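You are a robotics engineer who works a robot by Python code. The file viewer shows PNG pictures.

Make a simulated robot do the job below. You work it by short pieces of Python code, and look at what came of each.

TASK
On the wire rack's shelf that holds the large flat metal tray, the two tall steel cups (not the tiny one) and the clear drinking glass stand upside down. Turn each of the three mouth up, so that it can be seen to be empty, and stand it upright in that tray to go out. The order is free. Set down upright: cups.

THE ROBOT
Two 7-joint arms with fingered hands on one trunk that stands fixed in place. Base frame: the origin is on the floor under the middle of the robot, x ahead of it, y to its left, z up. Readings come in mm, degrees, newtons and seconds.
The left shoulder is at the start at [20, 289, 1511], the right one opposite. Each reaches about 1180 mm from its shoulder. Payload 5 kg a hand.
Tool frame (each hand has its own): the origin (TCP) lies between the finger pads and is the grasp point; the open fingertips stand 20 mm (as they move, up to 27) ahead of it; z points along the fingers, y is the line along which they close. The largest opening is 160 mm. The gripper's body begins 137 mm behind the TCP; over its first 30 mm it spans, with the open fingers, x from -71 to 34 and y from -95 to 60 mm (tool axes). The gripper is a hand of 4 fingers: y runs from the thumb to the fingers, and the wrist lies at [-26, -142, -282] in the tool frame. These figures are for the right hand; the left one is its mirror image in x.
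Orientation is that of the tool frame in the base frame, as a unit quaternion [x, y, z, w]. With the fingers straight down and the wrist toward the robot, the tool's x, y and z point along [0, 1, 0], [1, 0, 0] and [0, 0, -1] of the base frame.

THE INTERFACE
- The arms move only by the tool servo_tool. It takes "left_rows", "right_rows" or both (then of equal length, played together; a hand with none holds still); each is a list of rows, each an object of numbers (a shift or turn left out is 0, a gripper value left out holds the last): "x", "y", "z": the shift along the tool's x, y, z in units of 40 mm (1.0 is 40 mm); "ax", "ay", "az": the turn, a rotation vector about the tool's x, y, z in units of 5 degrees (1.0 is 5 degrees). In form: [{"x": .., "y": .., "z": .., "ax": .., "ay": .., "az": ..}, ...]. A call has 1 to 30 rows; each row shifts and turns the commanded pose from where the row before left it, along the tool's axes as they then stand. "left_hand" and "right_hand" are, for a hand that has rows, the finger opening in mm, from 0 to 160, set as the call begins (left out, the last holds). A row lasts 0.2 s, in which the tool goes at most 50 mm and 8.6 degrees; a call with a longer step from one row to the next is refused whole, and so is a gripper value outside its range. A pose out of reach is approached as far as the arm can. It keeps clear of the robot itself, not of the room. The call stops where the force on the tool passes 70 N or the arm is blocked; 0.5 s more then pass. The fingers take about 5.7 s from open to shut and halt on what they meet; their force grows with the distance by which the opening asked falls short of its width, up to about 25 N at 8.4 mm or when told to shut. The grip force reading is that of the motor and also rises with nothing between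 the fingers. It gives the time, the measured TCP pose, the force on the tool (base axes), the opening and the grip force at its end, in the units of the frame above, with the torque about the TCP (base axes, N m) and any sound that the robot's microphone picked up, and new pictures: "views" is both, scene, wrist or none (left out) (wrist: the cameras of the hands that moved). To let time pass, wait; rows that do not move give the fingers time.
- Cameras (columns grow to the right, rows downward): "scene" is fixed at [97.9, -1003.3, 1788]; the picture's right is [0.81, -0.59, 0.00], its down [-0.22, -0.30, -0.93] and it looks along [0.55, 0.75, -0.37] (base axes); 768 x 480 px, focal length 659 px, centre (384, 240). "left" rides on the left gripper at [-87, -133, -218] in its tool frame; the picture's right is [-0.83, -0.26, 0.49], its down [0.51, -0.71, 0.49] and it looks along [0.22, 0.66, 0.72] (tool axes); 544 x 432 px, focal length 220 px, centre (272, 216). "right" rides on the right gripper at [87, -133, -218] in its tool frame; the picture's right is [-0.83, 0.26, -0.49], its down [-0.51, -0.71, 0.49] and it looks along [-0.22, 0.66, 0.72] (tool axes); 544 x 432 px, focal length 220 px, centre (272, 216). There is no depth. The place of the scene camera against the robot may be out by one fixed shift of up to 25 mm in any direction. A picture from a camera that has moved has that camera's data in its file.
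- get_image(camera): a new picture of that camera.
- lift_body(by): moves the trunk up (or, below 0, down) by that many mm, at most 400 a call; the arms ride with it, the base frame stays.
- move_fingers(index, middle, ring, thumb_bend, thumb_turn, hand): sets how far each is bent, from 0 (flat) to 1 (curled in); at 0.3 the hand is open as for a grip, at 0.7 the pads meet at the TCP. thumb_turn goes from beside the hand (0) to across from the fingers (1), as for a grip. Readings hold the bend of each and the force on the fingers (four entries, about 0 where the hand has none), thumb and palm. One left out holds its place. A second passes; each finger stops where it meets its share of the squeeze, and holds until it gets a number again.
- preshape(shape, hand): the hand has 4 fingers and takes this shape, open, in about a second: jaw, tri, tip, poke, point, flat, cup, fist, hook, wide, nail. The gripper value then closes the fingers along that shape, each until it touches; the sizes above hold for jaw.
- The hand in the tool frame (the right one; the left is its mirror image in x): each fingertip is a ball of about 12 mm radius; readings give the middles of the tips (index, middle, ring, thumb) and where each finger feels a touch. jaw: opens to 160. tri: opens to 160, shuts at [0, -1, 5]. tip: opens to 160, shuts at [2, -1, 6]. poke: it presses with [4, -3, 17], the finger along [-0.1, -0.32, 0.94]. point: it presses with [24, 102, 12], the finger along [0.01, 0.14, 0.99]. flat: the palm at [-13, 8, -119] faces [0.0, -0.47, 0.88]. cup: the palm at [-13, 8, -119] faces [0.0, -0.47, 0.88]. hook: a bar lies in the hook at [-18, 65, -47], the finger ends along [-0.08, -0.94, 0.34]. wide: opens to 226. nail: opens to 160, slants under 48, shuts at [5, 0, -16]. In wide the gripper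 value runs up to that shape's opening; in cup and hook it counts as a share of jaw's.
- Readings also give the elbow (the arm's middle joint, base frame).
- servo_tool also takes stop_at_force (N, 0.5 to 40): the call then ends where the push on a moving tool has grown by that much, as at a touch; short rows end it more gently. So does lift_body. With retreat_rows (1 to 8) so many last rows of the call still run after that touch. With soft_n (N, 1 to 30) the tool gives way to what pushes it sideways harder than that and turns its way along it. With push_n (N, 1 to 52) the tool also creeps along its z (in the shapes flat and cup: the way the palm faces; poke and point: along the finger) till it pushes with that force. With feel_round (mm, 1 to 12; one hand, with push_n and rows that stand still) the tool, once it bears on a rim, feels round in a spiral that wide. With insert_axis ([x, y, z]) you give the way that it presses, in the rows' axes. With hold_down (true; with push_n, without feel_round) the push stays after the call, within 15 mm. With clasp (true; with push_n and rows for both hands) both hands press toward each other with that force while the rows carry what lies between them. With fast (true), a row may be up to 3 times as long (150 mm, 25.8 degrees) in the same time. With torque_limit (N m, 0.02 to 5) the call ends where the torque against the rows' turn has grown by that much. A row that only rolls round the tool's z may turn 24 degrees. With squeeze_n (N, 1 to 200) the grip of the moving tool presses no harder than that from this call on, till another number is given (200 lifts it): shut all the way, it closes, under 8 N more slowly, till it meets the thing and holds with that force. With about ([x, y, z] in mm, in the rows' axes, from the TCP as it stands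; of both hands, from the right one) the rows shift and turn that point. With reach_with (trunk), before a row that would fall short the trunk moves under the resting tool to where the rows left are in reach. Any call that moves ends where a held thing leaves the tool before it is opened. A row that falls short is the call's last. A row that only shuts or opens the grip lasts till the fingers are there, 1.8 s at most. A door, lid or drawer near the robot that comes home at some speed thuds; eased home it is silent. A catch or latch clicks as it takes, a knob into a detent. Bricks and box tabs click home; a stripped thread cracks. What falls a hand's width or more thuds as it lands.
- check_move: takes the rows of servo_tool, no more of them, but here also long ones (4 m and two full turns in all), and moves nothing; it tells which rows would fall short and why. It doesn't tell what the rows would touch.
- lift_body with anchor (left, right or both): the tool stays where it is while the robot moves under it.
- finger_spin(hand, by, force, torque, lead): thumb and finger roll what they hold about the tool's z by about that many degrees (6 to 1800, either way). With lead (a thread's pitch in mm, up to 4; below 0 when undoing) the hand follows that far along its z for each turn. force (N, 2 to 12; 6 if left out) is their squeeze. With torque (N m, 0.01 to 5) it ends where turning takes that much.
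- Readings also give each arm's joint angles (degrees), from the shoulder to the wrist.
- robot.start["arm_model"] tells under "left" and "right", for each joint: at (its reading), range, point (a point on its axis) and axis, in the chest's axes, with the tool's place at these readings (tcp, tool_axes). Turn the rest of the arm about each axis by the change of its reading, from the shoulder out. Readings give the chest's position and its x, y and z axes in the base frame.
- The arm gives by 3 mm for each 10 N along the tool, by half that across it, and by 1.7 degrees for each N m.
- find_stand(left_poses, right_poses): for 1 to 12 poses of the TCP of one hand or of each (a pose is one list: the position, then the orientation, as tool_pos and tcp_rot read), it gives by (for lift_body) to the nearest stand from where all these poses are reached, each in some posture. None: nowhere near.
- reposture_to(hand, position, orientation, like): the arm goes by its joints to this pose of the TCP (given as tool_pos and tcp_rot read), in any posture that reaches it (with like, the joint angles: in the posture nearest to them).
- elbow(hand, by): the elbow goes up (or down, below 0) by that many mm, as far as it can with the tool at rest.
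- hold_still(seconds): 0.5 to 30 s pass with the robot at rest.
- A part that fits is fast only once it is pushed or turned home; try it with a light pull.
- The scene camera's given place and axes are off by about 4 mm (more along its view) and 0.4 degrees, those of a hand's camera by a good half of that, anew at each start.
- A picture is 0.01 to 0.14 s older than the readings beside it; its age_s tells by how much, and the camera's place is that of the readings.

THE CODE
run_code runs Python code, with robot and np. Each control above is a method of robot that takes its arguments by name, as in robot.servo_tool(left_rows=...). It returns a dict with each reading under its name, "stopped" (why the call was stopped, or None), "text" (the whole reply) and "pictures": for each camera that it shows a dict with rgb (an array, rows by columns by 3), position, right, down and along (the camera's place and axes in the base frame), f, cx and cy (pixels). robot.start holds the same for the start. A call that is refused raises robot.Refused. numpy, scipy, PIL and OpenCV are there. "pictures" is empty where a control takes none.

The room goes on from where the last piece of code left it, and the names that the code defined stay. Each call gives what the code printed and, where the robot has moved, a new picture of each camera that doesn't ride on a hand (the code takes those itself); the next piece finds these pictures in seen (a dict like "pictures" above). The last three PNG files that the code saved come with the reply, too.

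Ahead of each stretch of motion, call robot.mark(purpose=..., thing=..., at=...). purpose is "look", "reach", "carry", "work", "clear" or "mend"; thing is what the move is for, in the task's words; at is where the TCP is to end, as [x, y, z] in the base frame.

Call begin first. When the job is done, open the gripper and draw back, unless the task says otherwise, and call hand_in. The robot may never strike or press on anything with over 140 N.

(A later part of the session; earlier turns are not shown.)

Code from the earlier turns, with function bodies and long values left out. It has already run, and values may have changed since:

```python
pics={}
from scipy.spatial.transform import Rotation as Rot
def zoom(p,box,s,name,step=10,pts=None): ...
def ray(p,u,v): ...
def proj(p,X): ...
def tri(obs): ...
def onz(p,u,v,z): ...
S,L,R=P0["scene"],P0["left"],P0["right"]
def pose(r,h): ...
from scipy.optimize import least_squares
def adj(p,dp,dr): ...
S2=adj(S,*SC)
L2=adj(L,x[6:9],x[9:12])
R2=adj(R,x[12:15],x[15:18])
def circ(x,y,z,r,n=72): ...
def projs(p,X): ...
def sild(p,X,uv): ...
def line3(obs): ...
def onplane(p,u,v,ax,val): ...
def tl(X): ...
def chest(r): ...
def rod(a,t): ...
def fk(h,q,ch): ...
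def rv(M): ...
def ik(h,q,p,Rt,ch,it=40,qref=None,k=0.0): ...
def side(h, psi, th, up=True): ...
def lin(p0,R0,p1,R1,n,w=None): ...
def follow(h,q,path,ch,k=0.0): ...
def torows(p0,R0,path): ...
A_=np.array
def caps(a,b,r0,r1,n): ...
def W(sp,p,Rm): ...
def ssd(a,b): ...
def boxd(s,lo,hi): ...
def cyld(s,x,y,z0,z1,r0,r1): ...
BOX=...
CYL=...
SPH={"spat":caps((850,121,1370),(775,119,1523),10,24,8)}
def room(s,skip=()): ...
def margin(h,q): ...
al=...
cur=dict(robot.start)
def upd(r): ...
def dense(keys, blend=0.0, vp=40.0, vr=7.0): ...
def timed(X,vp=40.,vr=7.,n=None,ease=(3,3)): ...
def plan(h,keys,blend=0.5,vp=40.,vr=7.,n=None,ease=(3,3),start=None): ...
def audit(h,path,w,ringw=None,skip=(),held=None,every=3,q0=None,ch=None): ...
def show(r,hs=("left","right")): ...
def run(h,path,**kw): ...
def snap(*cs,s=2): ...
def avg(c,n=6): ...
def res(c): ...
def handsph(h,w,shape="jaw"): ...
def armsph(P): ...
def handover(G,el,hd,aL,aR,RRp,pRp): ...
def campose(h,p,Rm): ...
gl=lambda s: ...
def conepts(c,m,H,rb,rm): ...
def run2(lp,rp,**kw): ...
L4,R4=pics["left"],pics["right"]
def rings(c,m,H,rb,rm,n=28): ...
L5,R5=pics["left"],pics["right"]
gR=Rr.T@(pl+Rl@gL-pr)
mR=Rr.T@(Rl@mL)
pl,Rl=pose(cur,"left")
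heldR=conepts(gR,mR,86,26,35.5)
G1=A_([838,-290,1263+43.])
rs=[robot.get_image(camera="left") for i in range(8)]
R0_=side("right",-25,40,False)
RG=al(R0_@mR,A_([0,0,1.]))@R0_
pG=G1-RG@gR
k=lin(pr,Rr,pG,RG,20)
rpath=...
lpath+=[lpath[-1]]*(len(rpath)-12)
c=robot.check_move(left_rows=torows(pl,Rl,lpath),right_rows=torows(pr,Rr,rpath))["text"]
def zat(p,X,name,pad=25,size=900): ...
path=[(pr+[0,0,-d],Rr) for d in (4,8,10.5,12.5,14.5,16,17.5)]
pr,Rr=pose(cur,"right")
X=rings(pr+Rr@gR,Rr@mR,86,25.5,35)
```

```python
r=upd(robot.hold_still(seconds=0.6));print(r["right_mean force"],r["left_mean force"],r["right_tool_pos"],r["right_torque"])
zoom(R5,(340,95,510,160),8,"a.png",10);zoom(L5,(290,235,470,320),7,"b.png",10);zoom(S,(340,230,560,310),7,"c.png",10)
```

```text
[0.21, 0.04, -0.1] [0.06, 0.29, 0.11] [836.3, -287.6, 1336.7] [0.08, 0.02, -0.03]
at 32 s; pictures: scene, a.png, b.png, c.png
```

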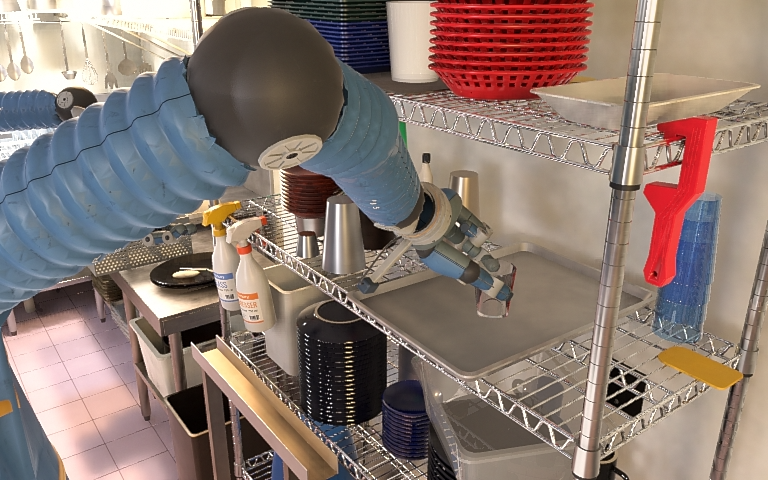

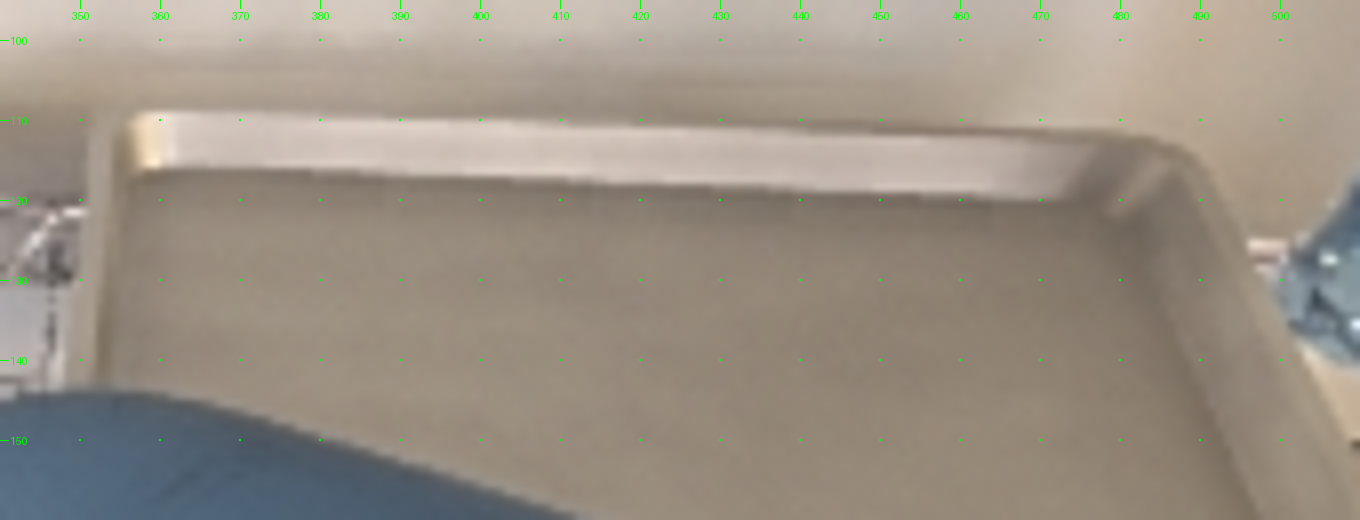

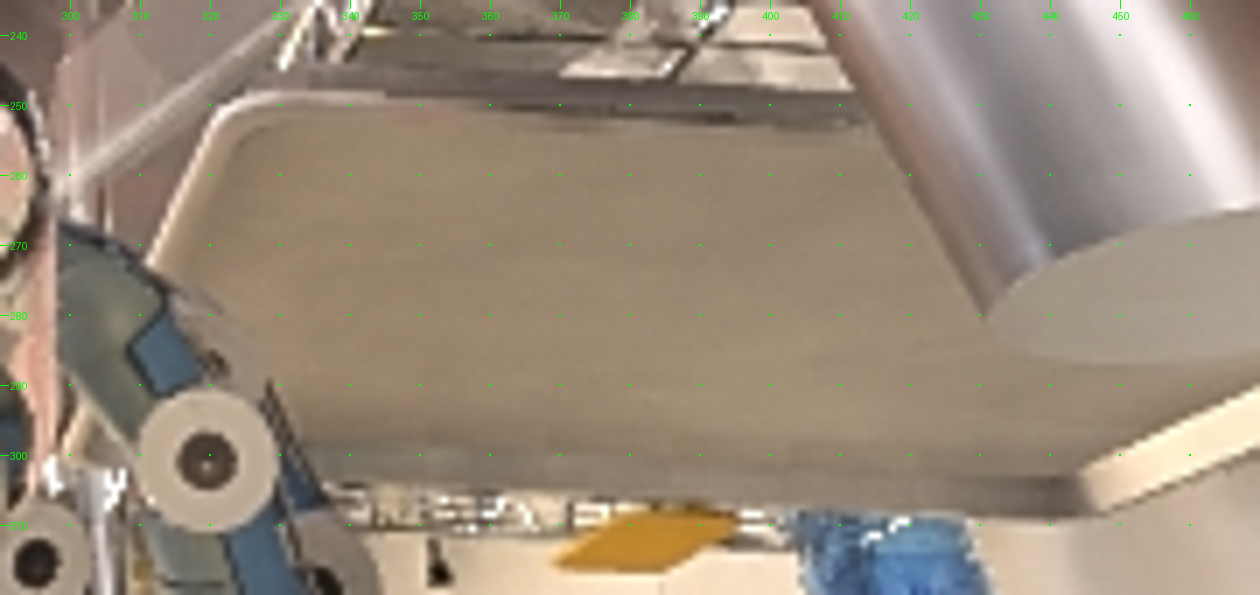

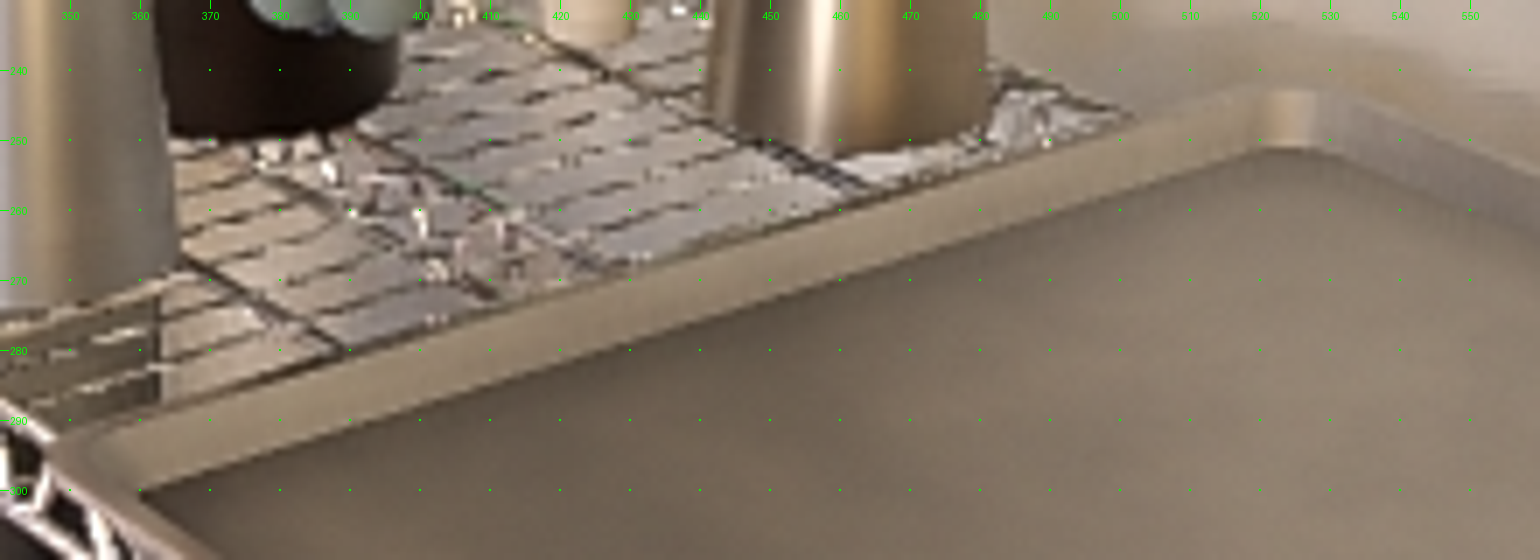

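```python
print(tri([(S2,524,251),(R5,357.5,116.3),(L2,341.5,103),(R2,269,135)]))
print(tri([(R5,479,121.5),(L5,444,302.5),(L2,432,44)]))
for z in (1262,1266,1270,1274):
    print(z,"back x",[onz(c,*q,z)[0].round(1) for c,q in [(R5,(400,117.2)),(R5,(450,119.2)),(L5,(460,295.2)),(L2,(370,84.5)),(S2,(550,260))]],"left y",[onz(c,*q,z)[1].round(1) for c,q in [(S2,(460,269.3)),(S2,(380,294))]],"right y",[onz(c,*q,z)[1].round(1) for c,q in [(R5,(490,143)),(L5,(400,301)),(L2,(480,57))]])
for z in (1280,1285,1290):
    print(z,"rim back x",[onz(c,*q,z)[0].round(1) for c,q in [(R5,(400,110)),(L5,(460,303)),(L2,(370,80)),(S2,(550,251))]],"front x",[onz(c,*q,z)[0].round(1) for c,q in [(L5,(315,263)),(L2,(455,186)),(R2,(240,250)),(S2,(400,335))]],"left y",[onz(c,*q,z)[1].round(1) for c,q in [(S2,(420,271)),(L5,(350,249.3)),(R5,(350,135)),(L2,(390,155)),(R2,(235,175))]])
```

```text
(array([1097.7, -127.7, 1275. ]), [array([ 0.5, -1. ]), array([0.7, 0.5]), array([-0.1,  0.3]), array([-0.5, -0.1])])
(array([1107.6, -424.7, 1265.9]), [array([-1.3,  0. ]), array([-1.5, -1. ]), array([ 0.1, -2. ])])
1262 back x [np.float64(1124.6), np.float64(1121.7), np.float64(1128.7), np.float64(1113.5), np.float64(1124.0)] left y [np.float64(-100.6), np.float64(-96.8)] right y [np.float64(-432.0), np.float64(-453.7), np.float64(-422.9)]
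1266 back x [np.float64(1117.6), np.float64(1114.8), np.float64(1119.3), np.float64(1107.5), np.float64(1116.5)] left y [np.float64(-107.2), np.float64(-103.4)] right y [np.float64(-428.1), np.float64(-441.7), np.float64(-418.4)]
1270 back x [np.float64(1110.6), np.float64(1107.8), np.float64(1109.8), np.float64(1101.5), np.float64(1108.9)] left y [np.float64(-113.7), np.float64(-110.0)] right y [np.float64(-424.3), np.float64(-429.7), np.float64(-413.9)]
1274 back x [np.float64(1103.6), np.float64(1100.8), np.float64(1100.4), np.float64(1095.6), np.float64(1101.4)] left y [np.float64(-120.3), np.float64(-116.6)] right y [np.float64(-420.5), np.float64(-417.7), np.float64(-409.4)]
1280 rim back x [np.float64(1129.9), np.float64(1130.7), np.float64(1106.6), np.float64(1127.1)] front x [np.float64(659.1), np.float64(661.9), np.float64(664.0), np.float64(661.1)] left y [np.float64(-90.4), np.float64(-109.7), np.float64(-108.6), np.float64(-103.6), np.float64(-105.2)]
1285 rim back x [np.float64(1120.7), np.float64(1117.9), np.float64(1098.9), np.float64(1117.3)] front x [np.float64(656.8), np.float64(659.3), np.float64(661.1), np.float64(655.7)] left y [np.float64(-98.9), np.float64(-101.2), np.float64(-108.0), np.float64(-101.5), np.float64(-105.3)]
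1290 rim back x [np.float64(1111.4), np.float64(1105.1), np.float64(1091.2), np.float64(1107.6)] front x [np.float64(654.6), np.float64(656.8), np.float64(658.2), np.float64(650.4)] left y [np.float64(-107.5), np.float64(-92.7), np.float64(-107.5), np.float64(-99.3), np.float64(-105.4)]
at 32 s; pictures: none, as the robot has not moved
```

```python
robot.mark(purpose="clear",thing="clear drinking glass",at=[690,-235,1405])
r=upd(robot.servo_tool(right_rows=[{}],right_hand=95));show(r,("right",))
snap("right","scene",s=0)
X=rings(A_([840,-289,1273+43.]),A_([0,0,1.]),86,25.5,35)
zat(pics["scene"],X,"a.png",size=600);zat(pics["right"],X,"b.png",size=600)
ZT=1273
BOX["trayF"]=((654,-430,1261),(668,-98,1289));BOX["trayL"]=((654,-120,1261),(1115,-100,1289));BOX["trayR"]=((654,-434,1261),(1115,-414,1289));BOX["trayB"]=((1100,-434,1261),(1118,-100,1289));BOX["floor"]=((660,-425,1261),(1105,-108,1273))
CYL["glass"]=(840,-289,1273,1359,27,36)
pq=A_([571.0,-93.6,1441.9]);Rq=Rot.from_quat([0.691,0.655,0.165,-0.258]).as_matrix()
def ontool(c,u,v,p,Rm,xx):
    o,d=ray(c,u,v);o=Rm.T@(o-p);d=Rm.T@d;return o+d*(xx-o[0])/d[0]
for n,q,xx in [("ringPIP",(298,354.5),-35),("ringDIP",(273,362.5),-33),("idxDIP",(328,352.5),28),("idxPIP",(333,385),28),("thIP",(222.5,367),15)]:print(n,ontool(L4,*q,pq,Rq,xx))
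pq=A_([560.1,26.7,1386.6]);Rq=Rot.from_quat([0.3,-0.67,0.674,-0.079]).as_matrix()
for n,q,xx in [("ringPIP",(161,332),62),("ringDIP",(131.5,316),60)]:print(n,ontool(R4,*q,pq,Rq,xx))
print("spatula",tri([(R4,174,102.5),(R5,206,68),(L2,257.5,139)]),tri([(R4,193,127),(R5,217,103),(R2,144,40)]))
```

```text
stopped None t 34.3 []
right {'tool_pos': [835.4, -288.3, 1335.0], 'tcp_rot': [0.199, 0.884, -0.089, 0.414], 'wrist_force': [0.2, -0.2, -0.1], 'mean force': [0.13, 0.03, 0.11], 'torque': [-0.04, -0.01, -0.03], 'width': 95.4, 'finger_force': 0.1, 'shape': 'tri', 'bend': [0.46, 0.46, 0.95, 0.46, 0.99], 'finger forces': [0.0, 0.0, 0.1, 0.0, 0.0, 0.1], 'fingertips': [[16.1, 58.6, 6.2], [-16.2, 58.7, 7.4], [-45.2, -11.3, -87.1], [-0.6, -62.1, 4.7]], 'joint angles': [133.2, 40.2, 33.6, 107.0, 34.0, 20.7, -147.9], 'elbow': [298.1, -560.9, 1732.1]}
ringPIP [-35.   39.2 -51.4]
ringDIP [-33.   -2.5 -58.2]
idxDIP [ 28.   70.2 -17. ]
idxPIP [ 28.   74.  -60.7]
thIP [ 15.  -74.8 -27.8]
ringPIP [ 62.   26.9 -57.5]
ringDIP [ 60.  -17.7 -73.6]
spatula (array([ 781.5,  118.8, 1522. ]), [array([0.5, 0.1]), array([-0.9,  0.4]), array([ 0. , -0.5])]) (array([ 820.8,  134.9, 1453. ]), [array([ 0.2, -0.4]), array([ 2.6, -0.2]), array([-3.6, -1.6])])
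at 34 s; pictures: scene, a.png, b.png
```

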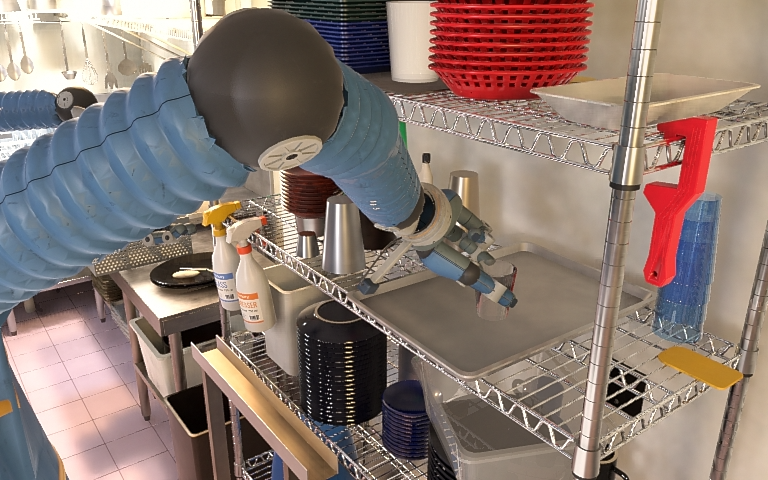

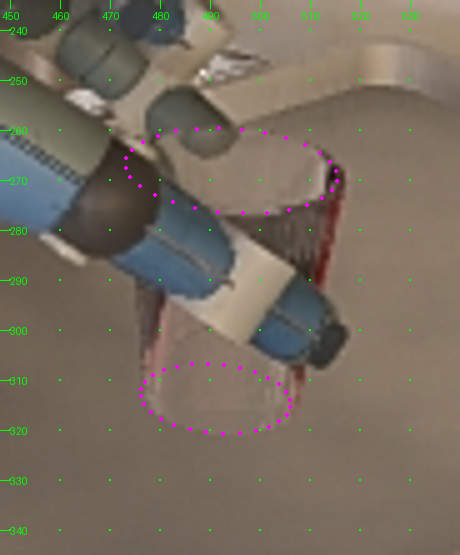

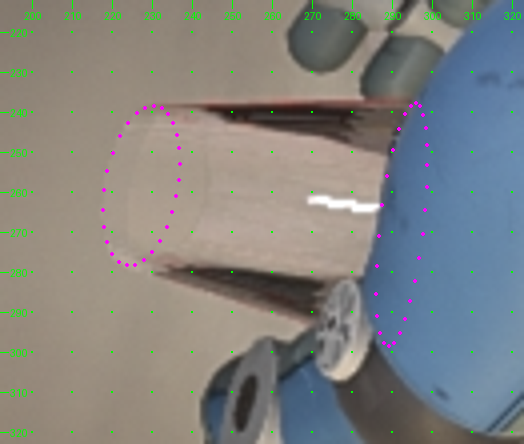

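```python
SPH["spat"]=caps((860,125,1370),(786,128,1512),12,28,8)
CUP={"A":(762.5,57.5,141.3,30,45.7),"B":(1036.6,3.8,161.6,29.5,45.5)}
tipc=A_([0,-1,5.5])
def grasp(c,psi,th,h):
    Rm=side("right",psi,th);return A_([CUP[c][0],CUP[c][1],1261+h])-Rm@tipc,Rm
def place(c,xy,psi,th,h):
    Rm=side("right",psi,-th,False);return A_([xy[0],xy[1],ZT+CUP[c][2]-h])-Rm@tipc,Rm
CH=chest(cur);sp=handsph("right",110,"tri")
for c,xy,psis,ths,hs in (("A",(735,-355),(45,60),(5,10),(70,78)),("B",(728,-190),(35,50),(10,14,18),(78,88))):
    for th in ths:
        for h in hs:
            p,Rm=place(c,xy,-5,th,h);q,e,P=ik("right",[100,50,50,125,-50,60,-110],p,Rm,CH,k=0.2)
            print(c,th,h,"place",q.round(),room(np.r_[W(sp,p,Rm),armsph(P)],("A","B"))[:3])
            for psi in psis:
                p,Rm=grasp(c,psi,th,h);q,e,P=ik("right",[80,20,72,100,-15,80,16],p,Rm,CH,k=0.2)
                print("     pick",psi,q.round(),round(e),P[3].round(),room(np.r_[W(sp,p,Rm),armsph(P)],("A",) if c=="B" else ())[:5])
```

```text
A 5 70 place [ 115.   74.   37.  121.  -74.   35. -116.] [(17, 'trayF'), (24, 'trayR'), (33, 'floor')]
     pick 45 [ 82.  25.  74. 113. -13.  83.  11.] 0 [ 434. -445. 1442.] [(4, 'A'), (10, 'shelf'), (12, 'trayF'), (13, 'trayL'), (26, 'floor')]
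     pick 60 [ 88.  32.  68. 113. -19.  61.  18.] 0 [ 415. -498. 1482.] [(-16, 'trayF'), (-14, 'trayL'), (4, 'A'), (4, 'floor'), (10, 'shelf')]
A 5 78 place [ 114.   73.   37.  121.  -74.   37. -115.] [(9, 'trayF'), (16, 'trayR'), (25, 'floor')]
     pick 45 [ 83.  25.  74. 114. -12.  83.  11.] 0 [ 435. -445. 1448.] [(5, 'A'), (15, 'trayF'), (15, 'trayL'), (18, 'shelf'), (30, 'floor')]
     pick 60 [ 88.  32.  68. 113. -18.  61.  18.] 0 [ 414. -500. 1487.] [(-9, 'trayF'), (-8, 'trayL'), (5, 'A'), (11, 'floor'), (18, 'shelf')]
A 10 70 place [ 111.   72.   37.  120.  -78.   42. -116.] [(10, 'trayF'), (16, 'trayR'), (26, 'floor')]
     pick 45 [ 86.  24.  73. 114.  -5.  83.   9.] 0 [ 439. -442. 1474.] [(8, 'A'), (15, 'trayF'), (16, 'shelf'), (16, 'trayL'), (30, 'tiny')]
     pick 60 [ 91.  32.  68. 114. -11.  60.  13.] 0 [ 416. -499. 1504.] [(-2, 'trayF'), (-1, 'trayL'), (8, 'A'), (16, 'shelf'), (17, 'floor')]
A 10 78 place [ 110.   71.   36.  119.  -79.   44. -116.] [(2, 'trayF'), (9, 'trayR'), (18, 'floor')]
     pick 45 [ 87.  24.  73. 115.  -4.  83.   9.] 0 [ 440. -443. 1480.] [(9, 'A'), (20, 'trayF'), (21, 'trayL'), (24, 'shelf'), (35, 'tiny')]
     pick 60 [ 91.  32.  68. 114. -10.  60.  13.] 0 [ 415. -500. 1509.] [(6, 'trayF'), (6, 'trayL'), (9, 'A'), (24, 'shelf'), (25, 'floor')]
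B 10 78 place [ 117.   41.   27.  127.  -50.   69. -128.] [(22, 'trayF'), (24, 'trayL'), (38, 'floor')]
     pick 35 [88. 12. 72. 67.  3. 56. 10.] 0 [ 464. -347. 1486.] [(4, 'trayL'), (7, 'bottle'), (9, 'B'), (21, 'floor'), (24, 'shelf')]
     pick 50 [89. 18. 69. 67. -5. 36. 16.] 0 [ 456. -393. 1496.] [(4, 'trayL'), (9, 'B'), (20, 'floor'), (22, 'bottle'), (24, 'shelf')]
B 10 88 place [ 115.   41.   27.  126.  -51.   70. -128.] [(12, 'trayF'), (15, 'trayL'), (28, 'floor')]
     pick 35 [89. 12. 72. 68.  4. 56. 10.] 0 [ 464. -349. 1492.] [(7, 'bottle'), (10, 'B'), (14, 'trayL'), (30, 'floor'), (34, 'shelf')]
     pick 50 [90. 18. 69. 67. -4. 36. 15.] 0 [ 456. -394. 1502.] [(10, 'B'), (13, 'trayL'), (22, 'bottle'), (27, 'wall'), (30, 'floor')]
B 14 78 place [ 113.   42.   29.  125.  -54.   71. -130.] [(17, 'trayF'), (19, 'trayL'), (33, 'floor')]
     pick 35 [90. 12. 72. 68.  9. 56.  5.] 0 [ 465. -347. 1500.] [(7, 'bottle'), (11, 'B'), (14, 'trayL'), (29, 'shelf'), (31, 'floor')]
     pick 50 [92. 18. 68. 67.  2. 35.  9.] 0 [ 456. -392. 1511.] [(10, 'trayL'), (12, 'B'), (22, 'bottle'), (26, 'wall'), (27, 'floor')]
B 14 88 place [ 111.   42.   29.  125.  -55.   72. -131.] [(7, 'trayF'), (10, 'trayL'), (23, 'floor')]
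     pick 35 [91. 12. 72. 68. 10. 56.  4.] 0 [ 465. -348. 1506.] [(7, 'bottle'), (12, 'B'), (23, 'trayL'), (38, 'wall'), (39, 'shelf')]
     pick 50 [92. 18. 68. 68.  4. 35.  8.] 0 [ 456. -393. 1517.] [(12, 'B'), (19, 'trayL'), (22, 'bottle'), (26, 'wall'), (37, 'floor')]
B 18 78 place [ 109.   43.   31.  123.  -58.   73. -133.] [(9, 'trayF'), (14, 'trayL'), (26, 'floor')]
     pick 35 [92. 12. 71. 67. 15. 56. -1.] 0 [ 465. -345. 1513.] [(7, 'bottle'), (14, 'B'), (20, 'trayL'), (34, 'shelf'), (37, 'wall')]
     pick 50 [94. 17. 67. 68. 11. 35.  1.] 0 [ 457. -389. 1527.] [(14, 'B'), (16, 'trayL'), (22, 'bottle'), (25, 'wall'), (33, 'floor')]
B 18 88 place [ 107.   43.   31.  123.  -59.   73. -133.] [(1, 'trayF'), (6, 'trayL'), (17, 'floor')]
     pick 35 [92. 12. 71. 68. 16. 56. -2.] 0 [ 465. -346. 1520.] [(7, 'bottle'), (15, 'B'), (29, 'trayL'), (37, 'wall'), (44, 'shelf')]
     pick 50 [95. 17. 67. 68. 12. 35.  0.] 0 [ 456. -390. 1533.] [(15, 'B'), (22, 'bottle'), (25, 'trayL'), (25, 'wall'), (42, 'floor')]
at 34 s; pictures: none, as the robot has not moved
```

```python
pr,Rr=pose(cur,"right");pA,RA=grasp("A",40,8,70)
print(np.degrees(rv(RA@Rr.T)))
k=lin(pr,Rr,pA,RA,20)
hz=A_([np.cos(np.radians(-25)),np.sin(np.radians(-25)),0])
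keysA=[(pr-60*hz+[0,0,30],Rr),(A_([690,-215,1385.]),k[2][1]),(pA-150*RA[:,2]+[0,0,18],k[17][1]),(pA-75*RA[:,2],RA),(pA,RA)]
rpath=plan("right",keysA,blend=0.7,vp=38,vr=7.8,ease=(2,4))
audit("right",rpath,115,"tri",every=2)
Ls=W(handsph("left",85,"tri"),*pose(cur,"left"));print(min(ssd(Ls,W(sp,*b)) for b in rpath),len(rpath))
print(robot.check_move(right_rows=torows(pr,Rr,rpath[1::2]+[rpath[-1]]))["text"])
```

```text
[143.5  18.9 -53.9]
0 [ 825. -284. 1341.] [ 133   40   34  107   34   21 -148] 0 el [ 299 -559 1734] [(21, 'glass'), (40, 'floor'), (52, 'shelf')] 
2 [ 774. -259. 1365.] [ 138   43   35  116   36   26 -146] 0 el [ 272 -575 1746] [(42, 'glass'), (62, 'upper'), (67, 'floor')] 
4 [ 714. -227. 1380.] [ 136   51   44  125   36   34 -136] 0 el [ 246 -621 1708] [(60, 'trayF'), (71, 'upper'), (75, 'floor')] 
6 [ 687. -201. 1384.] [ 129   57   52  130   31   40 -123] 0 el [ 241 -646 1664] [(51, 'trayF'), (68, 'floor'), (73, 'upper')] 
8 [ 680. -178. 1382.] [ 120   59   60  132   24   43 -107] 0 el [ 248 -657 1626] [(43, 'trayF'), (60, 'floor'), (80, 'upper')] 
10 [ 674. -155. 1380.] [112  60  66 134  15  48 -89] 0 el [ 257 -660 1592] [(41, 'trayF'), (57, 'floor'), (64, 'trayL')] 
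12 [ 669. -132. 1378.] [103  59  71 136   7  54 -72] 0 el [ 271 -656 1561] [(43, 'trayF'), (46, 'trayL'), (59, 'floor')] 
14 [ 663. -110. 1376.] [ 96  57  75 138   0  63 -56] 0 el [ 292 -644 1530] [(49, 'trayF'), (49, 'trayL'), (65, 'floor')] 
16 [ 657.  -87. 1374.] [ 88  53  79 139  -5  72 -42] 0 el [ 317 -623 1496] [(66, 'trayF'), (67, 'trayL'), (85, 'floor')] 
18 [ 651.  -64. 1372.] [ 81  47  82 139  -9  82 -29] 0 el [ 345 -592 1458] [(60, 'trayF'), (61, 'trayL'), (77, 'floor')] 
20 [ 655.  -38. 1367.] [ 75  40  85 136 -13  90 -17] 0 el [ 372 -547 1412] [(40, 'trayF'), (40, 'trayL'), (57, 'floor')] 
22 [ 703.    6. 1344.] [ 69  30  88 125 -15  91  -7] 0 el [ 397 -484 1369] [(12, 'trayF'), (12, 'trayL'), (30, 'shelf')] 
24 [ 742.   39. 1335.] [ 69  25  89 117 -15  89  -5] 0 el [ 411 -447 1362] [(9, 'trayF'), (10, 'trayL'), (17, 'shelf')] 
26 [ 759.   53. 1332.] [ 69  23  90 113 -15  87  -5] 0 el [ 417 -432 1361] [(7, 'A'), (14, 'shelf'), (19, 'trayF')] 
171.1143450403993 27
every row is in reach
right fingertips at the last pose, as now bent (base frame): [[803.0, 13.0, 1347.0], [800.0, 11.0, 1315.0], [681.0, 2.0, 1300.0], [722.0, 104.0, 1331.0]]
at 34 s; pictures: scene
```

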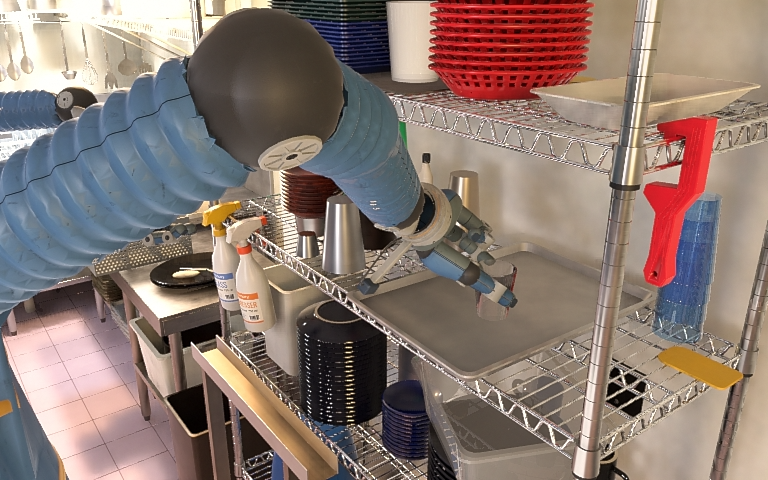

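```python
tipc=A_([0,-1.5,6.0]);pA,RA=grasp("A",40,8,70)
keysA=[(pr-60*hz+[0,0,30],Rr),(A_([690,-215,1385.]),k[2][1]),(pA-150*RA[:,2]+[0,0,24],k[17][1]),(pA-75*RA[:,2]+[0,0,18],RA),(pA-22*RA[:,2]+[0,0,10],RA),(pA,RA)]
rpath=plan("right",keysA,blend=0.6,vp=36,vr=7.6,ease=(2,5))
print(len(rpath),[room(W(handsph("right",115,"tri"),*b))[0] for b in rpath])
robot.mark(purpose="reach",thing="tall steel cup (near)",at=pA.tolist())
r=run("right",rpath,right_hand=112)
snap("left","right");snap("scene",s=0)
XA=rings(A_([762.5,57.5,1331.5]),A_([0,0,-1.]),141.3,30,45.7)
zat(pics["left"],XA,"a.png",pad=50)
```

```text
28 [(21, 'glass'), (23, 'glass'), (40, 'glass'), (65, 'glass'), (60, 'trayF'), (57, 'trayF'), (52, 'trayF'), (48, 'trayF'), (44, 'trayF'), (43, 'trayF'), (42, 'trayF'), (43, 'trayF'), (45, 'trayF'), (48, 'trayF'), (51, 'trayF'), (56, 'trayF'), (66, 'trayF'), (69, 'trayF'), (66, 'trayF'), (61, 'trayF'), (52, 'trayF'), (35, 'trayF'), (26, 'trayF'), (21, 'trayF'), (14, 'trayF'), (14, 'trayF'), (13, 'A'), (7, 'A')]
stopped None t 41.2 []
right {'tool_pos': [758.8, 51.5, 1333.8], 'tcp_rot': [0.711, 0.259, 0.615, -0.223], 'wrist_force': [-0.9, -1.2, -0.1], 'torque': [-0.04, -0.02, -0.14], 'width': 112.8, 'finger_force': 0.0, 'shape': 'tri', 'bend': [0.42, 0.42, 0.95, 0.41, 0.99], 'finger forces': [0.0, 1.6, 0.1, 0.0, 0.0, 0.0], 'fingertips': [[15.9, 69.1, 6.6], [-15.5, 68.7, 5.9], [-45.2, -11.3, -87.1], [0.1, -69.5, 4.5]], 'touch': [None, [-8.5, 67.1, 20.8], None, None], 'joint angles': [72.2, 23.7, 86.9, 114.6, -13.0, 88.9, -2.6], 'elbow': [422.6, -439.6, 1382.2]}
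at 41 s; pictures: scene, left.png, right.png, a.png
```

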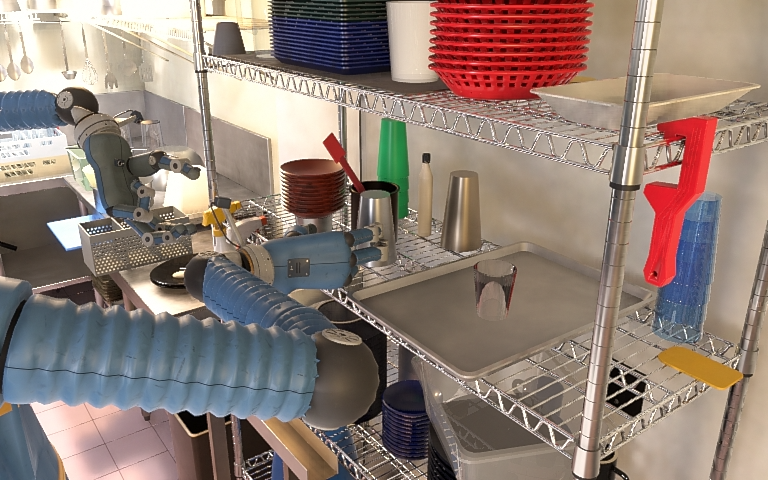

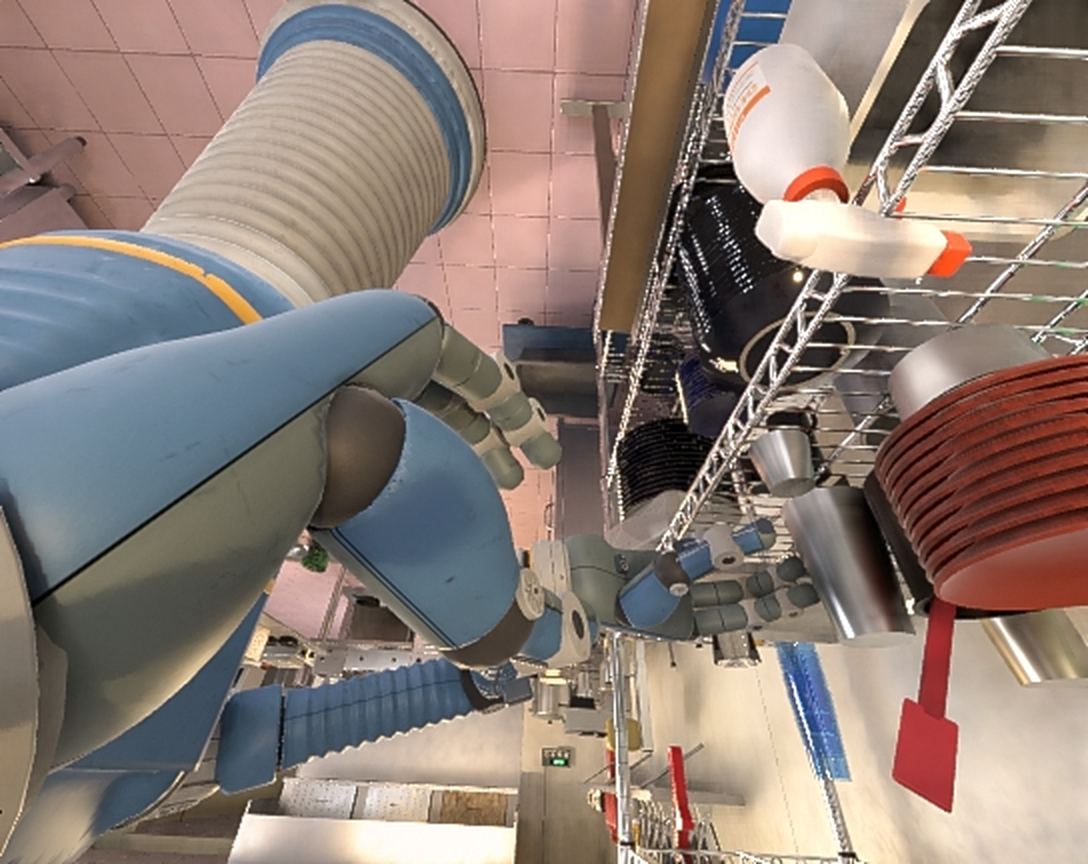

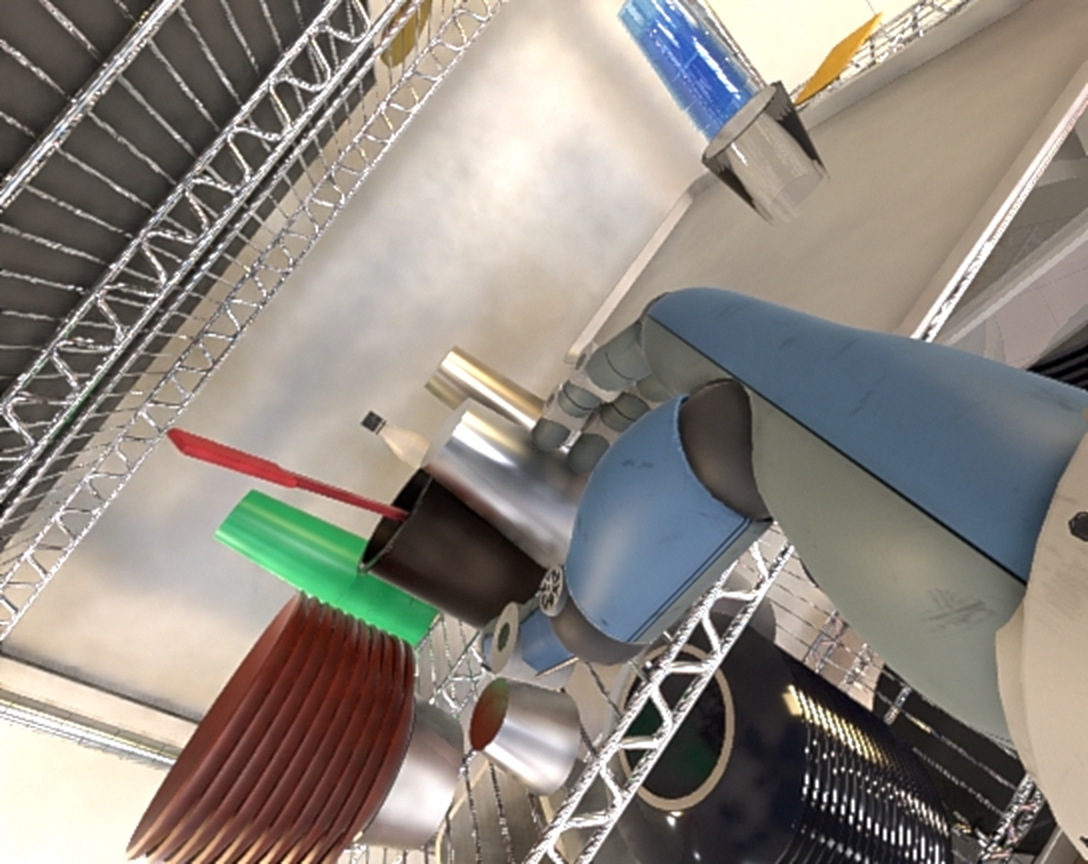

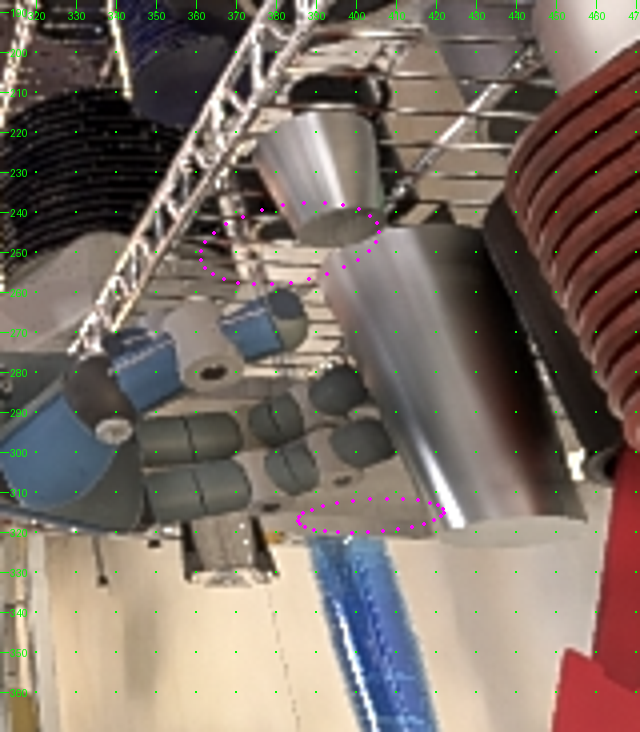

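```python
print(r["text"][:300],"...",r["text"][-500:])
L7,R7,S7=pics["left"],pics["right"],pics["scene"]
zoom(S7,(320,160,430,285),8,"a.png",10);zoom(R7,(170,170,320,330),7,"b.png",10);zoom(L7,(360,200,490,340),7,"c.png",10)
```

```text
time: 41.2
left_tool_pos: [515.3, 238.0, 1398.9]
left_tcp_rot: [0.3, -0.67, 0.675, -0.078]
left_wrist_force: [-0.1, 0.2, 0.5]
left_torque: [0.03, 0.02, 0.01]
left_width: 85.4
left_finger_force: 0.1
left_shape: tri
left_bend: [0.49, 0.48, 0.95, 0.48, 1.0]
left_finger forces: [0.1, 0.0, 0.0, 0.1, 0.0, ...  [0.0, 1.6, 0.1, 0.0, 0.0, 0.0]
right_fingertips: [[15.9, 69.1, 6.6], [-15.5, 68.7, 5.9], [-45.2, -11.3, -87.1], [0.1, -69.5, 4.5]]
right_touch: [-, [-8.5, 67.1, 20.8], -, -]
right_joint angles: [72.2, 23.7, 86.9, 114.6, -13.0, 88.9, -2.6]
right_elbow: [422.6, -439.6, 1382.2]
right joints allow a turn about the tool's z of: [260.0, -360.0]
trunk travel left (down, up): [-513.0, 177.0]
chest position: [8.6, 4.1, 1510.4]
chest axes: [[1.0, 0.0, -0.0059], [0.0, 1.0, -0.0025], [0.0059, 0.0025, 1.0]]
at 41 s; pictures: a.png, b.png, c.png
```

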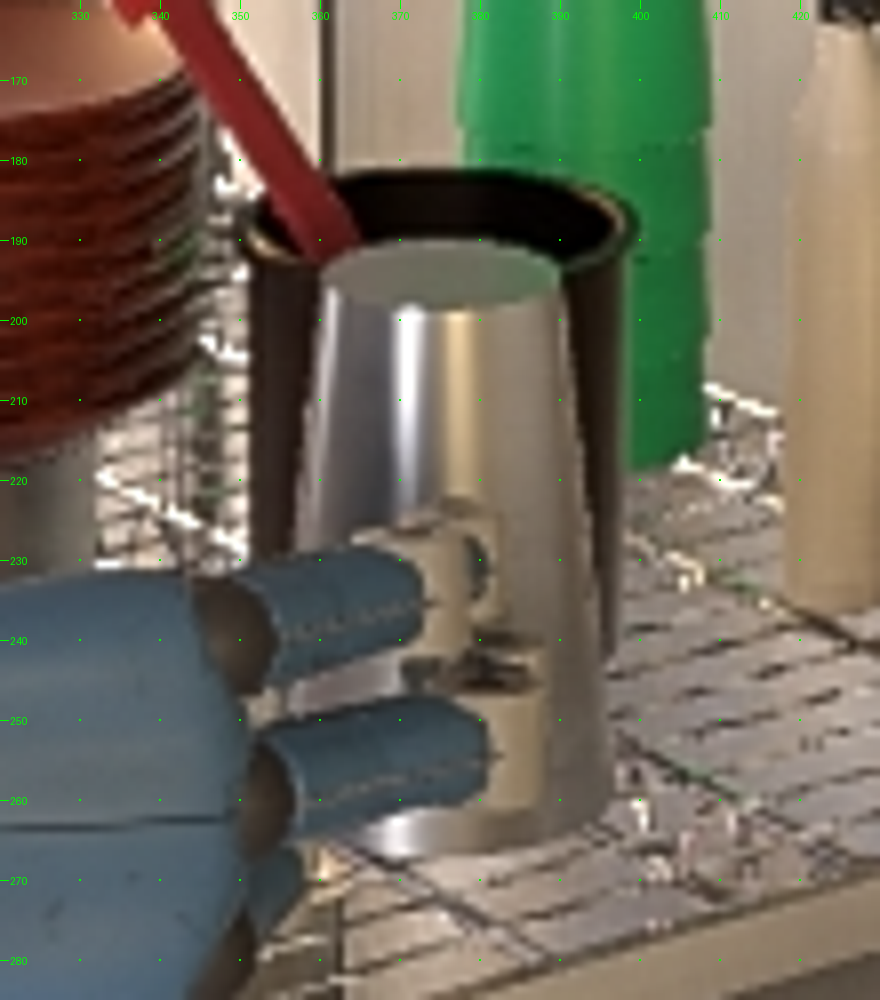

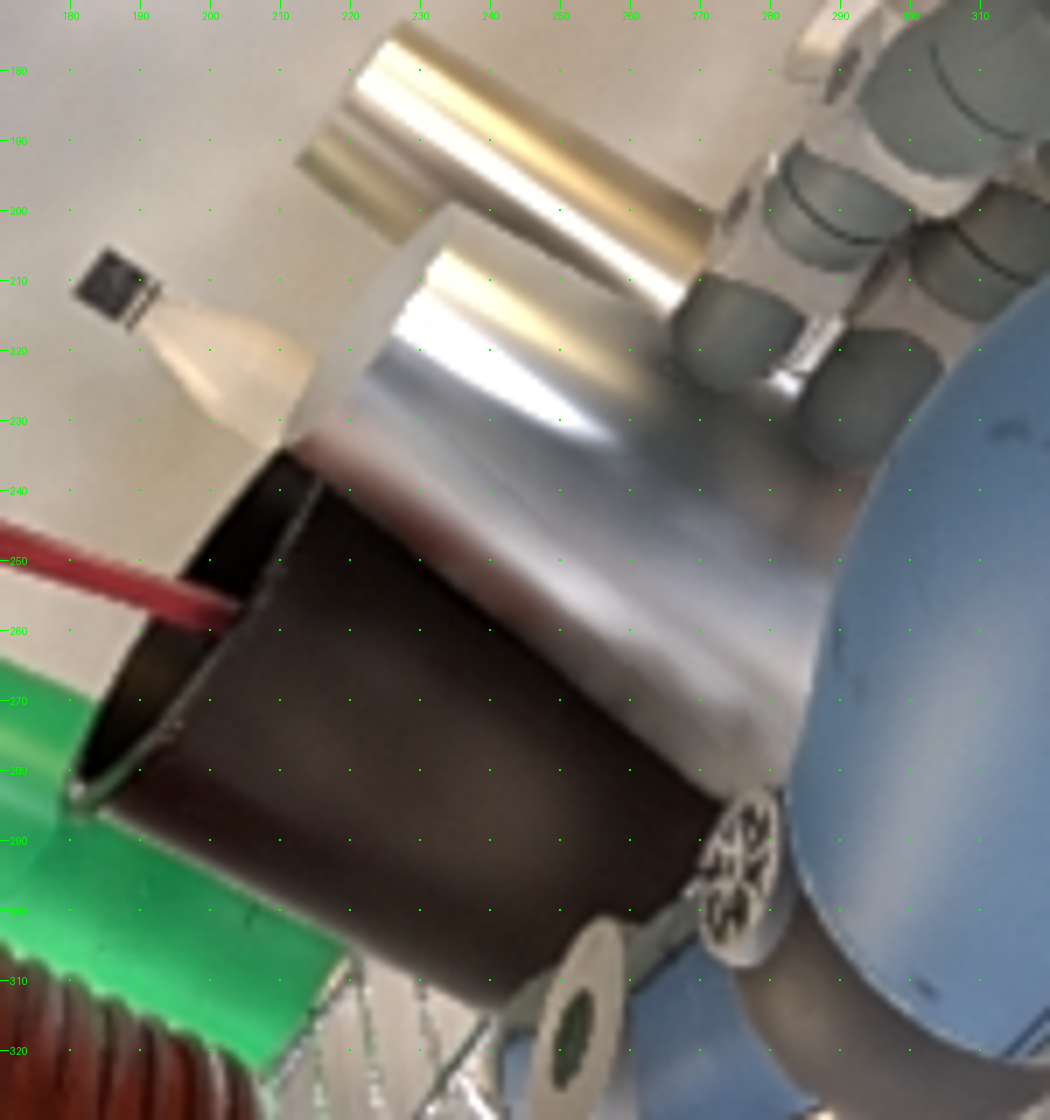

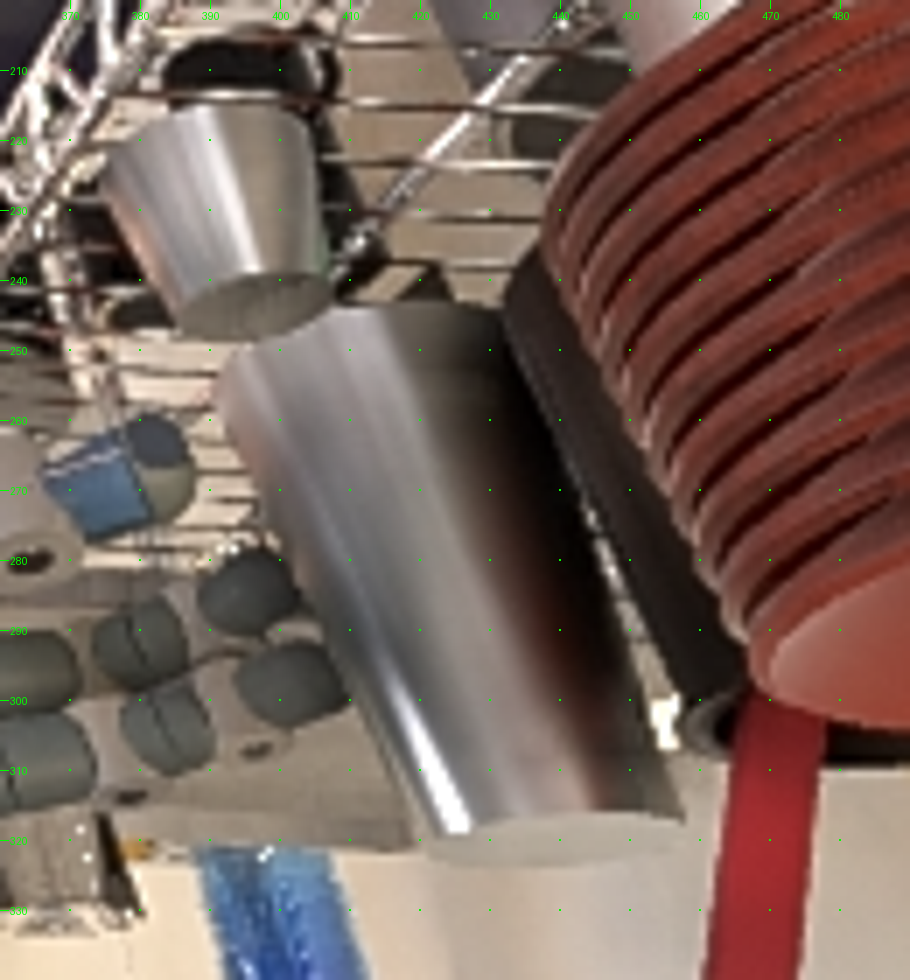

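```python
def fitcup(sils,tops,c0,H,rb,rm,m0=-1):
    def un(c):
        m=A_([c[3],c[4],m0]);return c[:3],m/np.linalg.norm(m)
    def res(c):
        p,m=un(c);X=rings(p,m,H,rb,rm,60)
        return np.concatenate([sild(k,X,uv) for k,uv in sils]+[proj(k,p-m*H/2)-o for k,o in tops])
    s=least_squares(res,list(c0)+[0,0]);return un(s.x),np.abs(s.fun).max()
(cA,mA),e=fitcup([(S7,[(360.3,194),(390.3,194),(357,225),(396.5,258),(375,267),(394.3,235)]),(R7,[(234.5,199),(210.5,232),(258,211),(240,257.5),(270,283)]),(L7,[(390.3,256),(415,243),(420,320.5),(457.7,317.5),(405,288),(449,294),(440,323.3)])],[(S7,(375.2,194.2)),(L7,(439,319.5))],[840,40,1332],141.3,30,45.7)
print(cA,mA*57.3,e,"mouth",cA+mA*70.6)
def fithold(sils):
    def res(c):
        X=np.r_[circ(c[0],c[1],1261,c[3]),circ(c[0],c[1],1261+c[2],c[4])]
        return np.concatenate([sild(k,X,uv) for k,uv in sils])
    s=least_squares(res,[885,123,132,48,56]);return s.x,np.abs(s.fun).max()
print("now",fithold([(S7,[(349.5,188),(400,187),(375,181),(397,235),(351.5,225)]),(R7,[(179,284),(240,314),(195,252),(212,301),(264,300)]),(L7,[(432,243),(457,303),(470,309.5)])]))
print("before",fithold([(S2,[(373,249.3),(397,238)]),(L2,[(257.3,167),(286,142.8),(297,150),(294,204),(283,200),(275,190)]),(R2,[(133.5,59),(150,53),(192.3,81),(135,100)]),(R4,[(197.5,141),(227,123),(242.5,132),(249,168)])]))
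print("tiny",tri([(L7,396,243.5),(R7,244,357.5)]))
```

```text
[ 834.    45.8 1332.1] [ -0.6   0.2 -57.3] 1.1157481114991583 mouth [ 833.2   46.  1261.5]
now (array([889.3, 124.6, 126.5,  47.8,  54.7]), np.float64(3.3727587033868645))
before (array([888.7, 124.4, 124.2,  47.3,  55.2]), np.float64(1.000139112246245))
tiny (array([ 733.7,  152.7, 1306.5]), [array([0.3, 0.3]), array([0.4, 0.4])])
at 41 s; pictures: none, as the robot has not moved
```

```python
CUP["A"]=(833.5,46,141.3,30,45.7);CYL["A"]=(833.5,46,1261,1402,45.7,30);CYL["holder"]=(889,124.5,1261,1388,48,56)
pr,Rr=pose(cur,"right");sp=handsph("right",112,"tri")
for psi in (25,32,40):
    for th,h in ((8,71),(10,70)):
        p,Rm=grasp("A",psi,th,h);q,e,P=ik("right",cur["right_joint angles"],p,Rm,CH)
        print(psi,th,h,q.round(),room(np.r_[W(sp,p,Rm),armsph(P)])[:6])
pA,RA=grasp("A",32,9,71)
k=lin(pr,Rr,pA,RA,4)
rpath=plan("right",[(pr+Rr@A_([3,12,-12]),k[0][1]),(pA-52*RA[:,2]+[0,0,4],RA),(pA,RA)],blend=0.4,vp=20,ease=(2,3))
audit("right",rpath,116,"tri",every=1)
```

```text
25 8 71 [ 72.  13.  90.  97. -12.  97.  -2.] [(8, 'A'), (15, 'shelf'), (23, 'holder'), (37, 'trayL'), (46, 'spat'), (48, 'trayF')]
25 10 70 [72. 13. 90. 98. -9. 97. -4.] [(9, 'A'), (16, 'shelf'), (23, 'holder'), (38, 'trayL'), (47, 'spat'), (49, 'trayF')]
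32 8 71 [ 72.  18.  89. 101. -11.  89.  -2.] [(8, 'A'), (15, 'shelf'), (24, 'trayL'), (30, 'holder'), (35, 'trayF'), (38, 'floor')]
32 10 70 [ 73.  18.  89. 101.  -9.  89.  -3.] [(9, 'A'), (16, 'shelf'), (25, 'trayL'), (31, 'holder'), (37, 'trayF'), (40, 'floor')]
40 8 71 [ 74.  23.  88. 104. -11.  78.  -1.] [(8, 'A'), (11, 'trayL'), (15, 'shelf'), (18, 'trayF'), (26, 'floor'), (39, 'holder')]
40 10 70 [ 74.  23.  88. 104.  -9.  78.  -3.] [(9, 'A'), (12, 'trayL'), (16, 'shelf'), (21, 'trayF'), (29, 'floor'), (39, 'holder')]
0 [ 759.   46. 1335.] [ 72  24  87 114 -12  88  -3] 0 el [ 421 -435 1381] [(6, 'A'), (16, 'trayF'), (17, 'trayL')] 
1 [ 761.   35. 1339.] [ 72  24  88 114 -12  90  -3] 0 el [ 421 -437 1383] [(11, 'trayF'), (13, 'trayL'), (18, 'A')] 
2 [ 775.   23. 1342.] [ 72  24  88 112 -11  92  -3] 0 el [ 424 -431 1384] [(11, 'trayF'), (11, 'trayL'), (25, 'shelf')] 
3 [ 791.   19. 1343.] [ 73  22  89 110 -10  93  -3] 0 el [ 427 -422 1385] [(12, 'trayL'), (15, 'trayF'), (26, 'shelf')] 
4 [ 807.   28. 1339.] [ 73  21  89 106 -10  91  -3] 0 el [ 431 -410 1384] [(16, 'trayL'), (22, 'shelf'), (22, 'trayF')] 
5 [ 818.   35. 1336.] [ 73  20  89 104 -10  90  -3] 0 el [ 433 -402 1384] [(19, 'shelf'), (20, 'trayL'), (22, 'A')] 
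6 [ 826.   39. 1334.] [ 73  19  89 102 -10  89  -3] 0 el [ 435 -396 1383] [(13, 'A'), (17, 'shelf'), (23, 'trayL')] 
7 [ 829.   42. 1333.] [ 73  18  89 101 -10  89  -3] 0 el [ 435 -393 1383] [(8, 'A'), (16, 'shelf'), (24, 'trayL')]
at 41 s; pictures: none, as the robot has not moved
```

```python
robot.mark(purpose="mend",thing="tall steel cup (near)",at=pA.tolist())
r=run("right",rpath)
snap("left","right","scene",s=0)
XA=rings(A_([833.5,46,1331.7]),A_([0,0,-1.]),141.3,30,45.7)
zat(pics["left"],XA,"a.png",pad=40,size=800);zat(pics["right"],XA,"b.png",pad=40,size=800);zat(pics["scene"],XA,"c.png",pad=30,size=800)
```

```text
stopped None t 44.2 []
right {'tool_pos': [827.6, 42.7, 1331.3], 'tcp_rot': [0.728, 0.211, 0.626, -0.182], 'wrist_force': [0.2, 0.7, -0.1], 'torque': [-0.01, 0.01, 0.01], 'width': 112.9, 'finger_force': 0.0, 'shape': 'tri', 'bend': [0.42, 0.42, 0.95, 0.41, 0.99], 'finger forces': [0.1, 0.0, 0.0, 0.1, 0.0, 0.1], 'fingertips': [[16.1, 67.7, 5.8], [-15.5, 68.7, 5.9], [-45.2, -11.3, -87.1], [0.1, -69.5, 4.5]], 'joint angles': [72.8, 18.7, 88.7, 103.1, -10.9, 89.7, -2.2], 'elbow': [432.8, -396.6, 1382.2]}
at 44 s; pictures: scene, a.png, b.png, c.png
```

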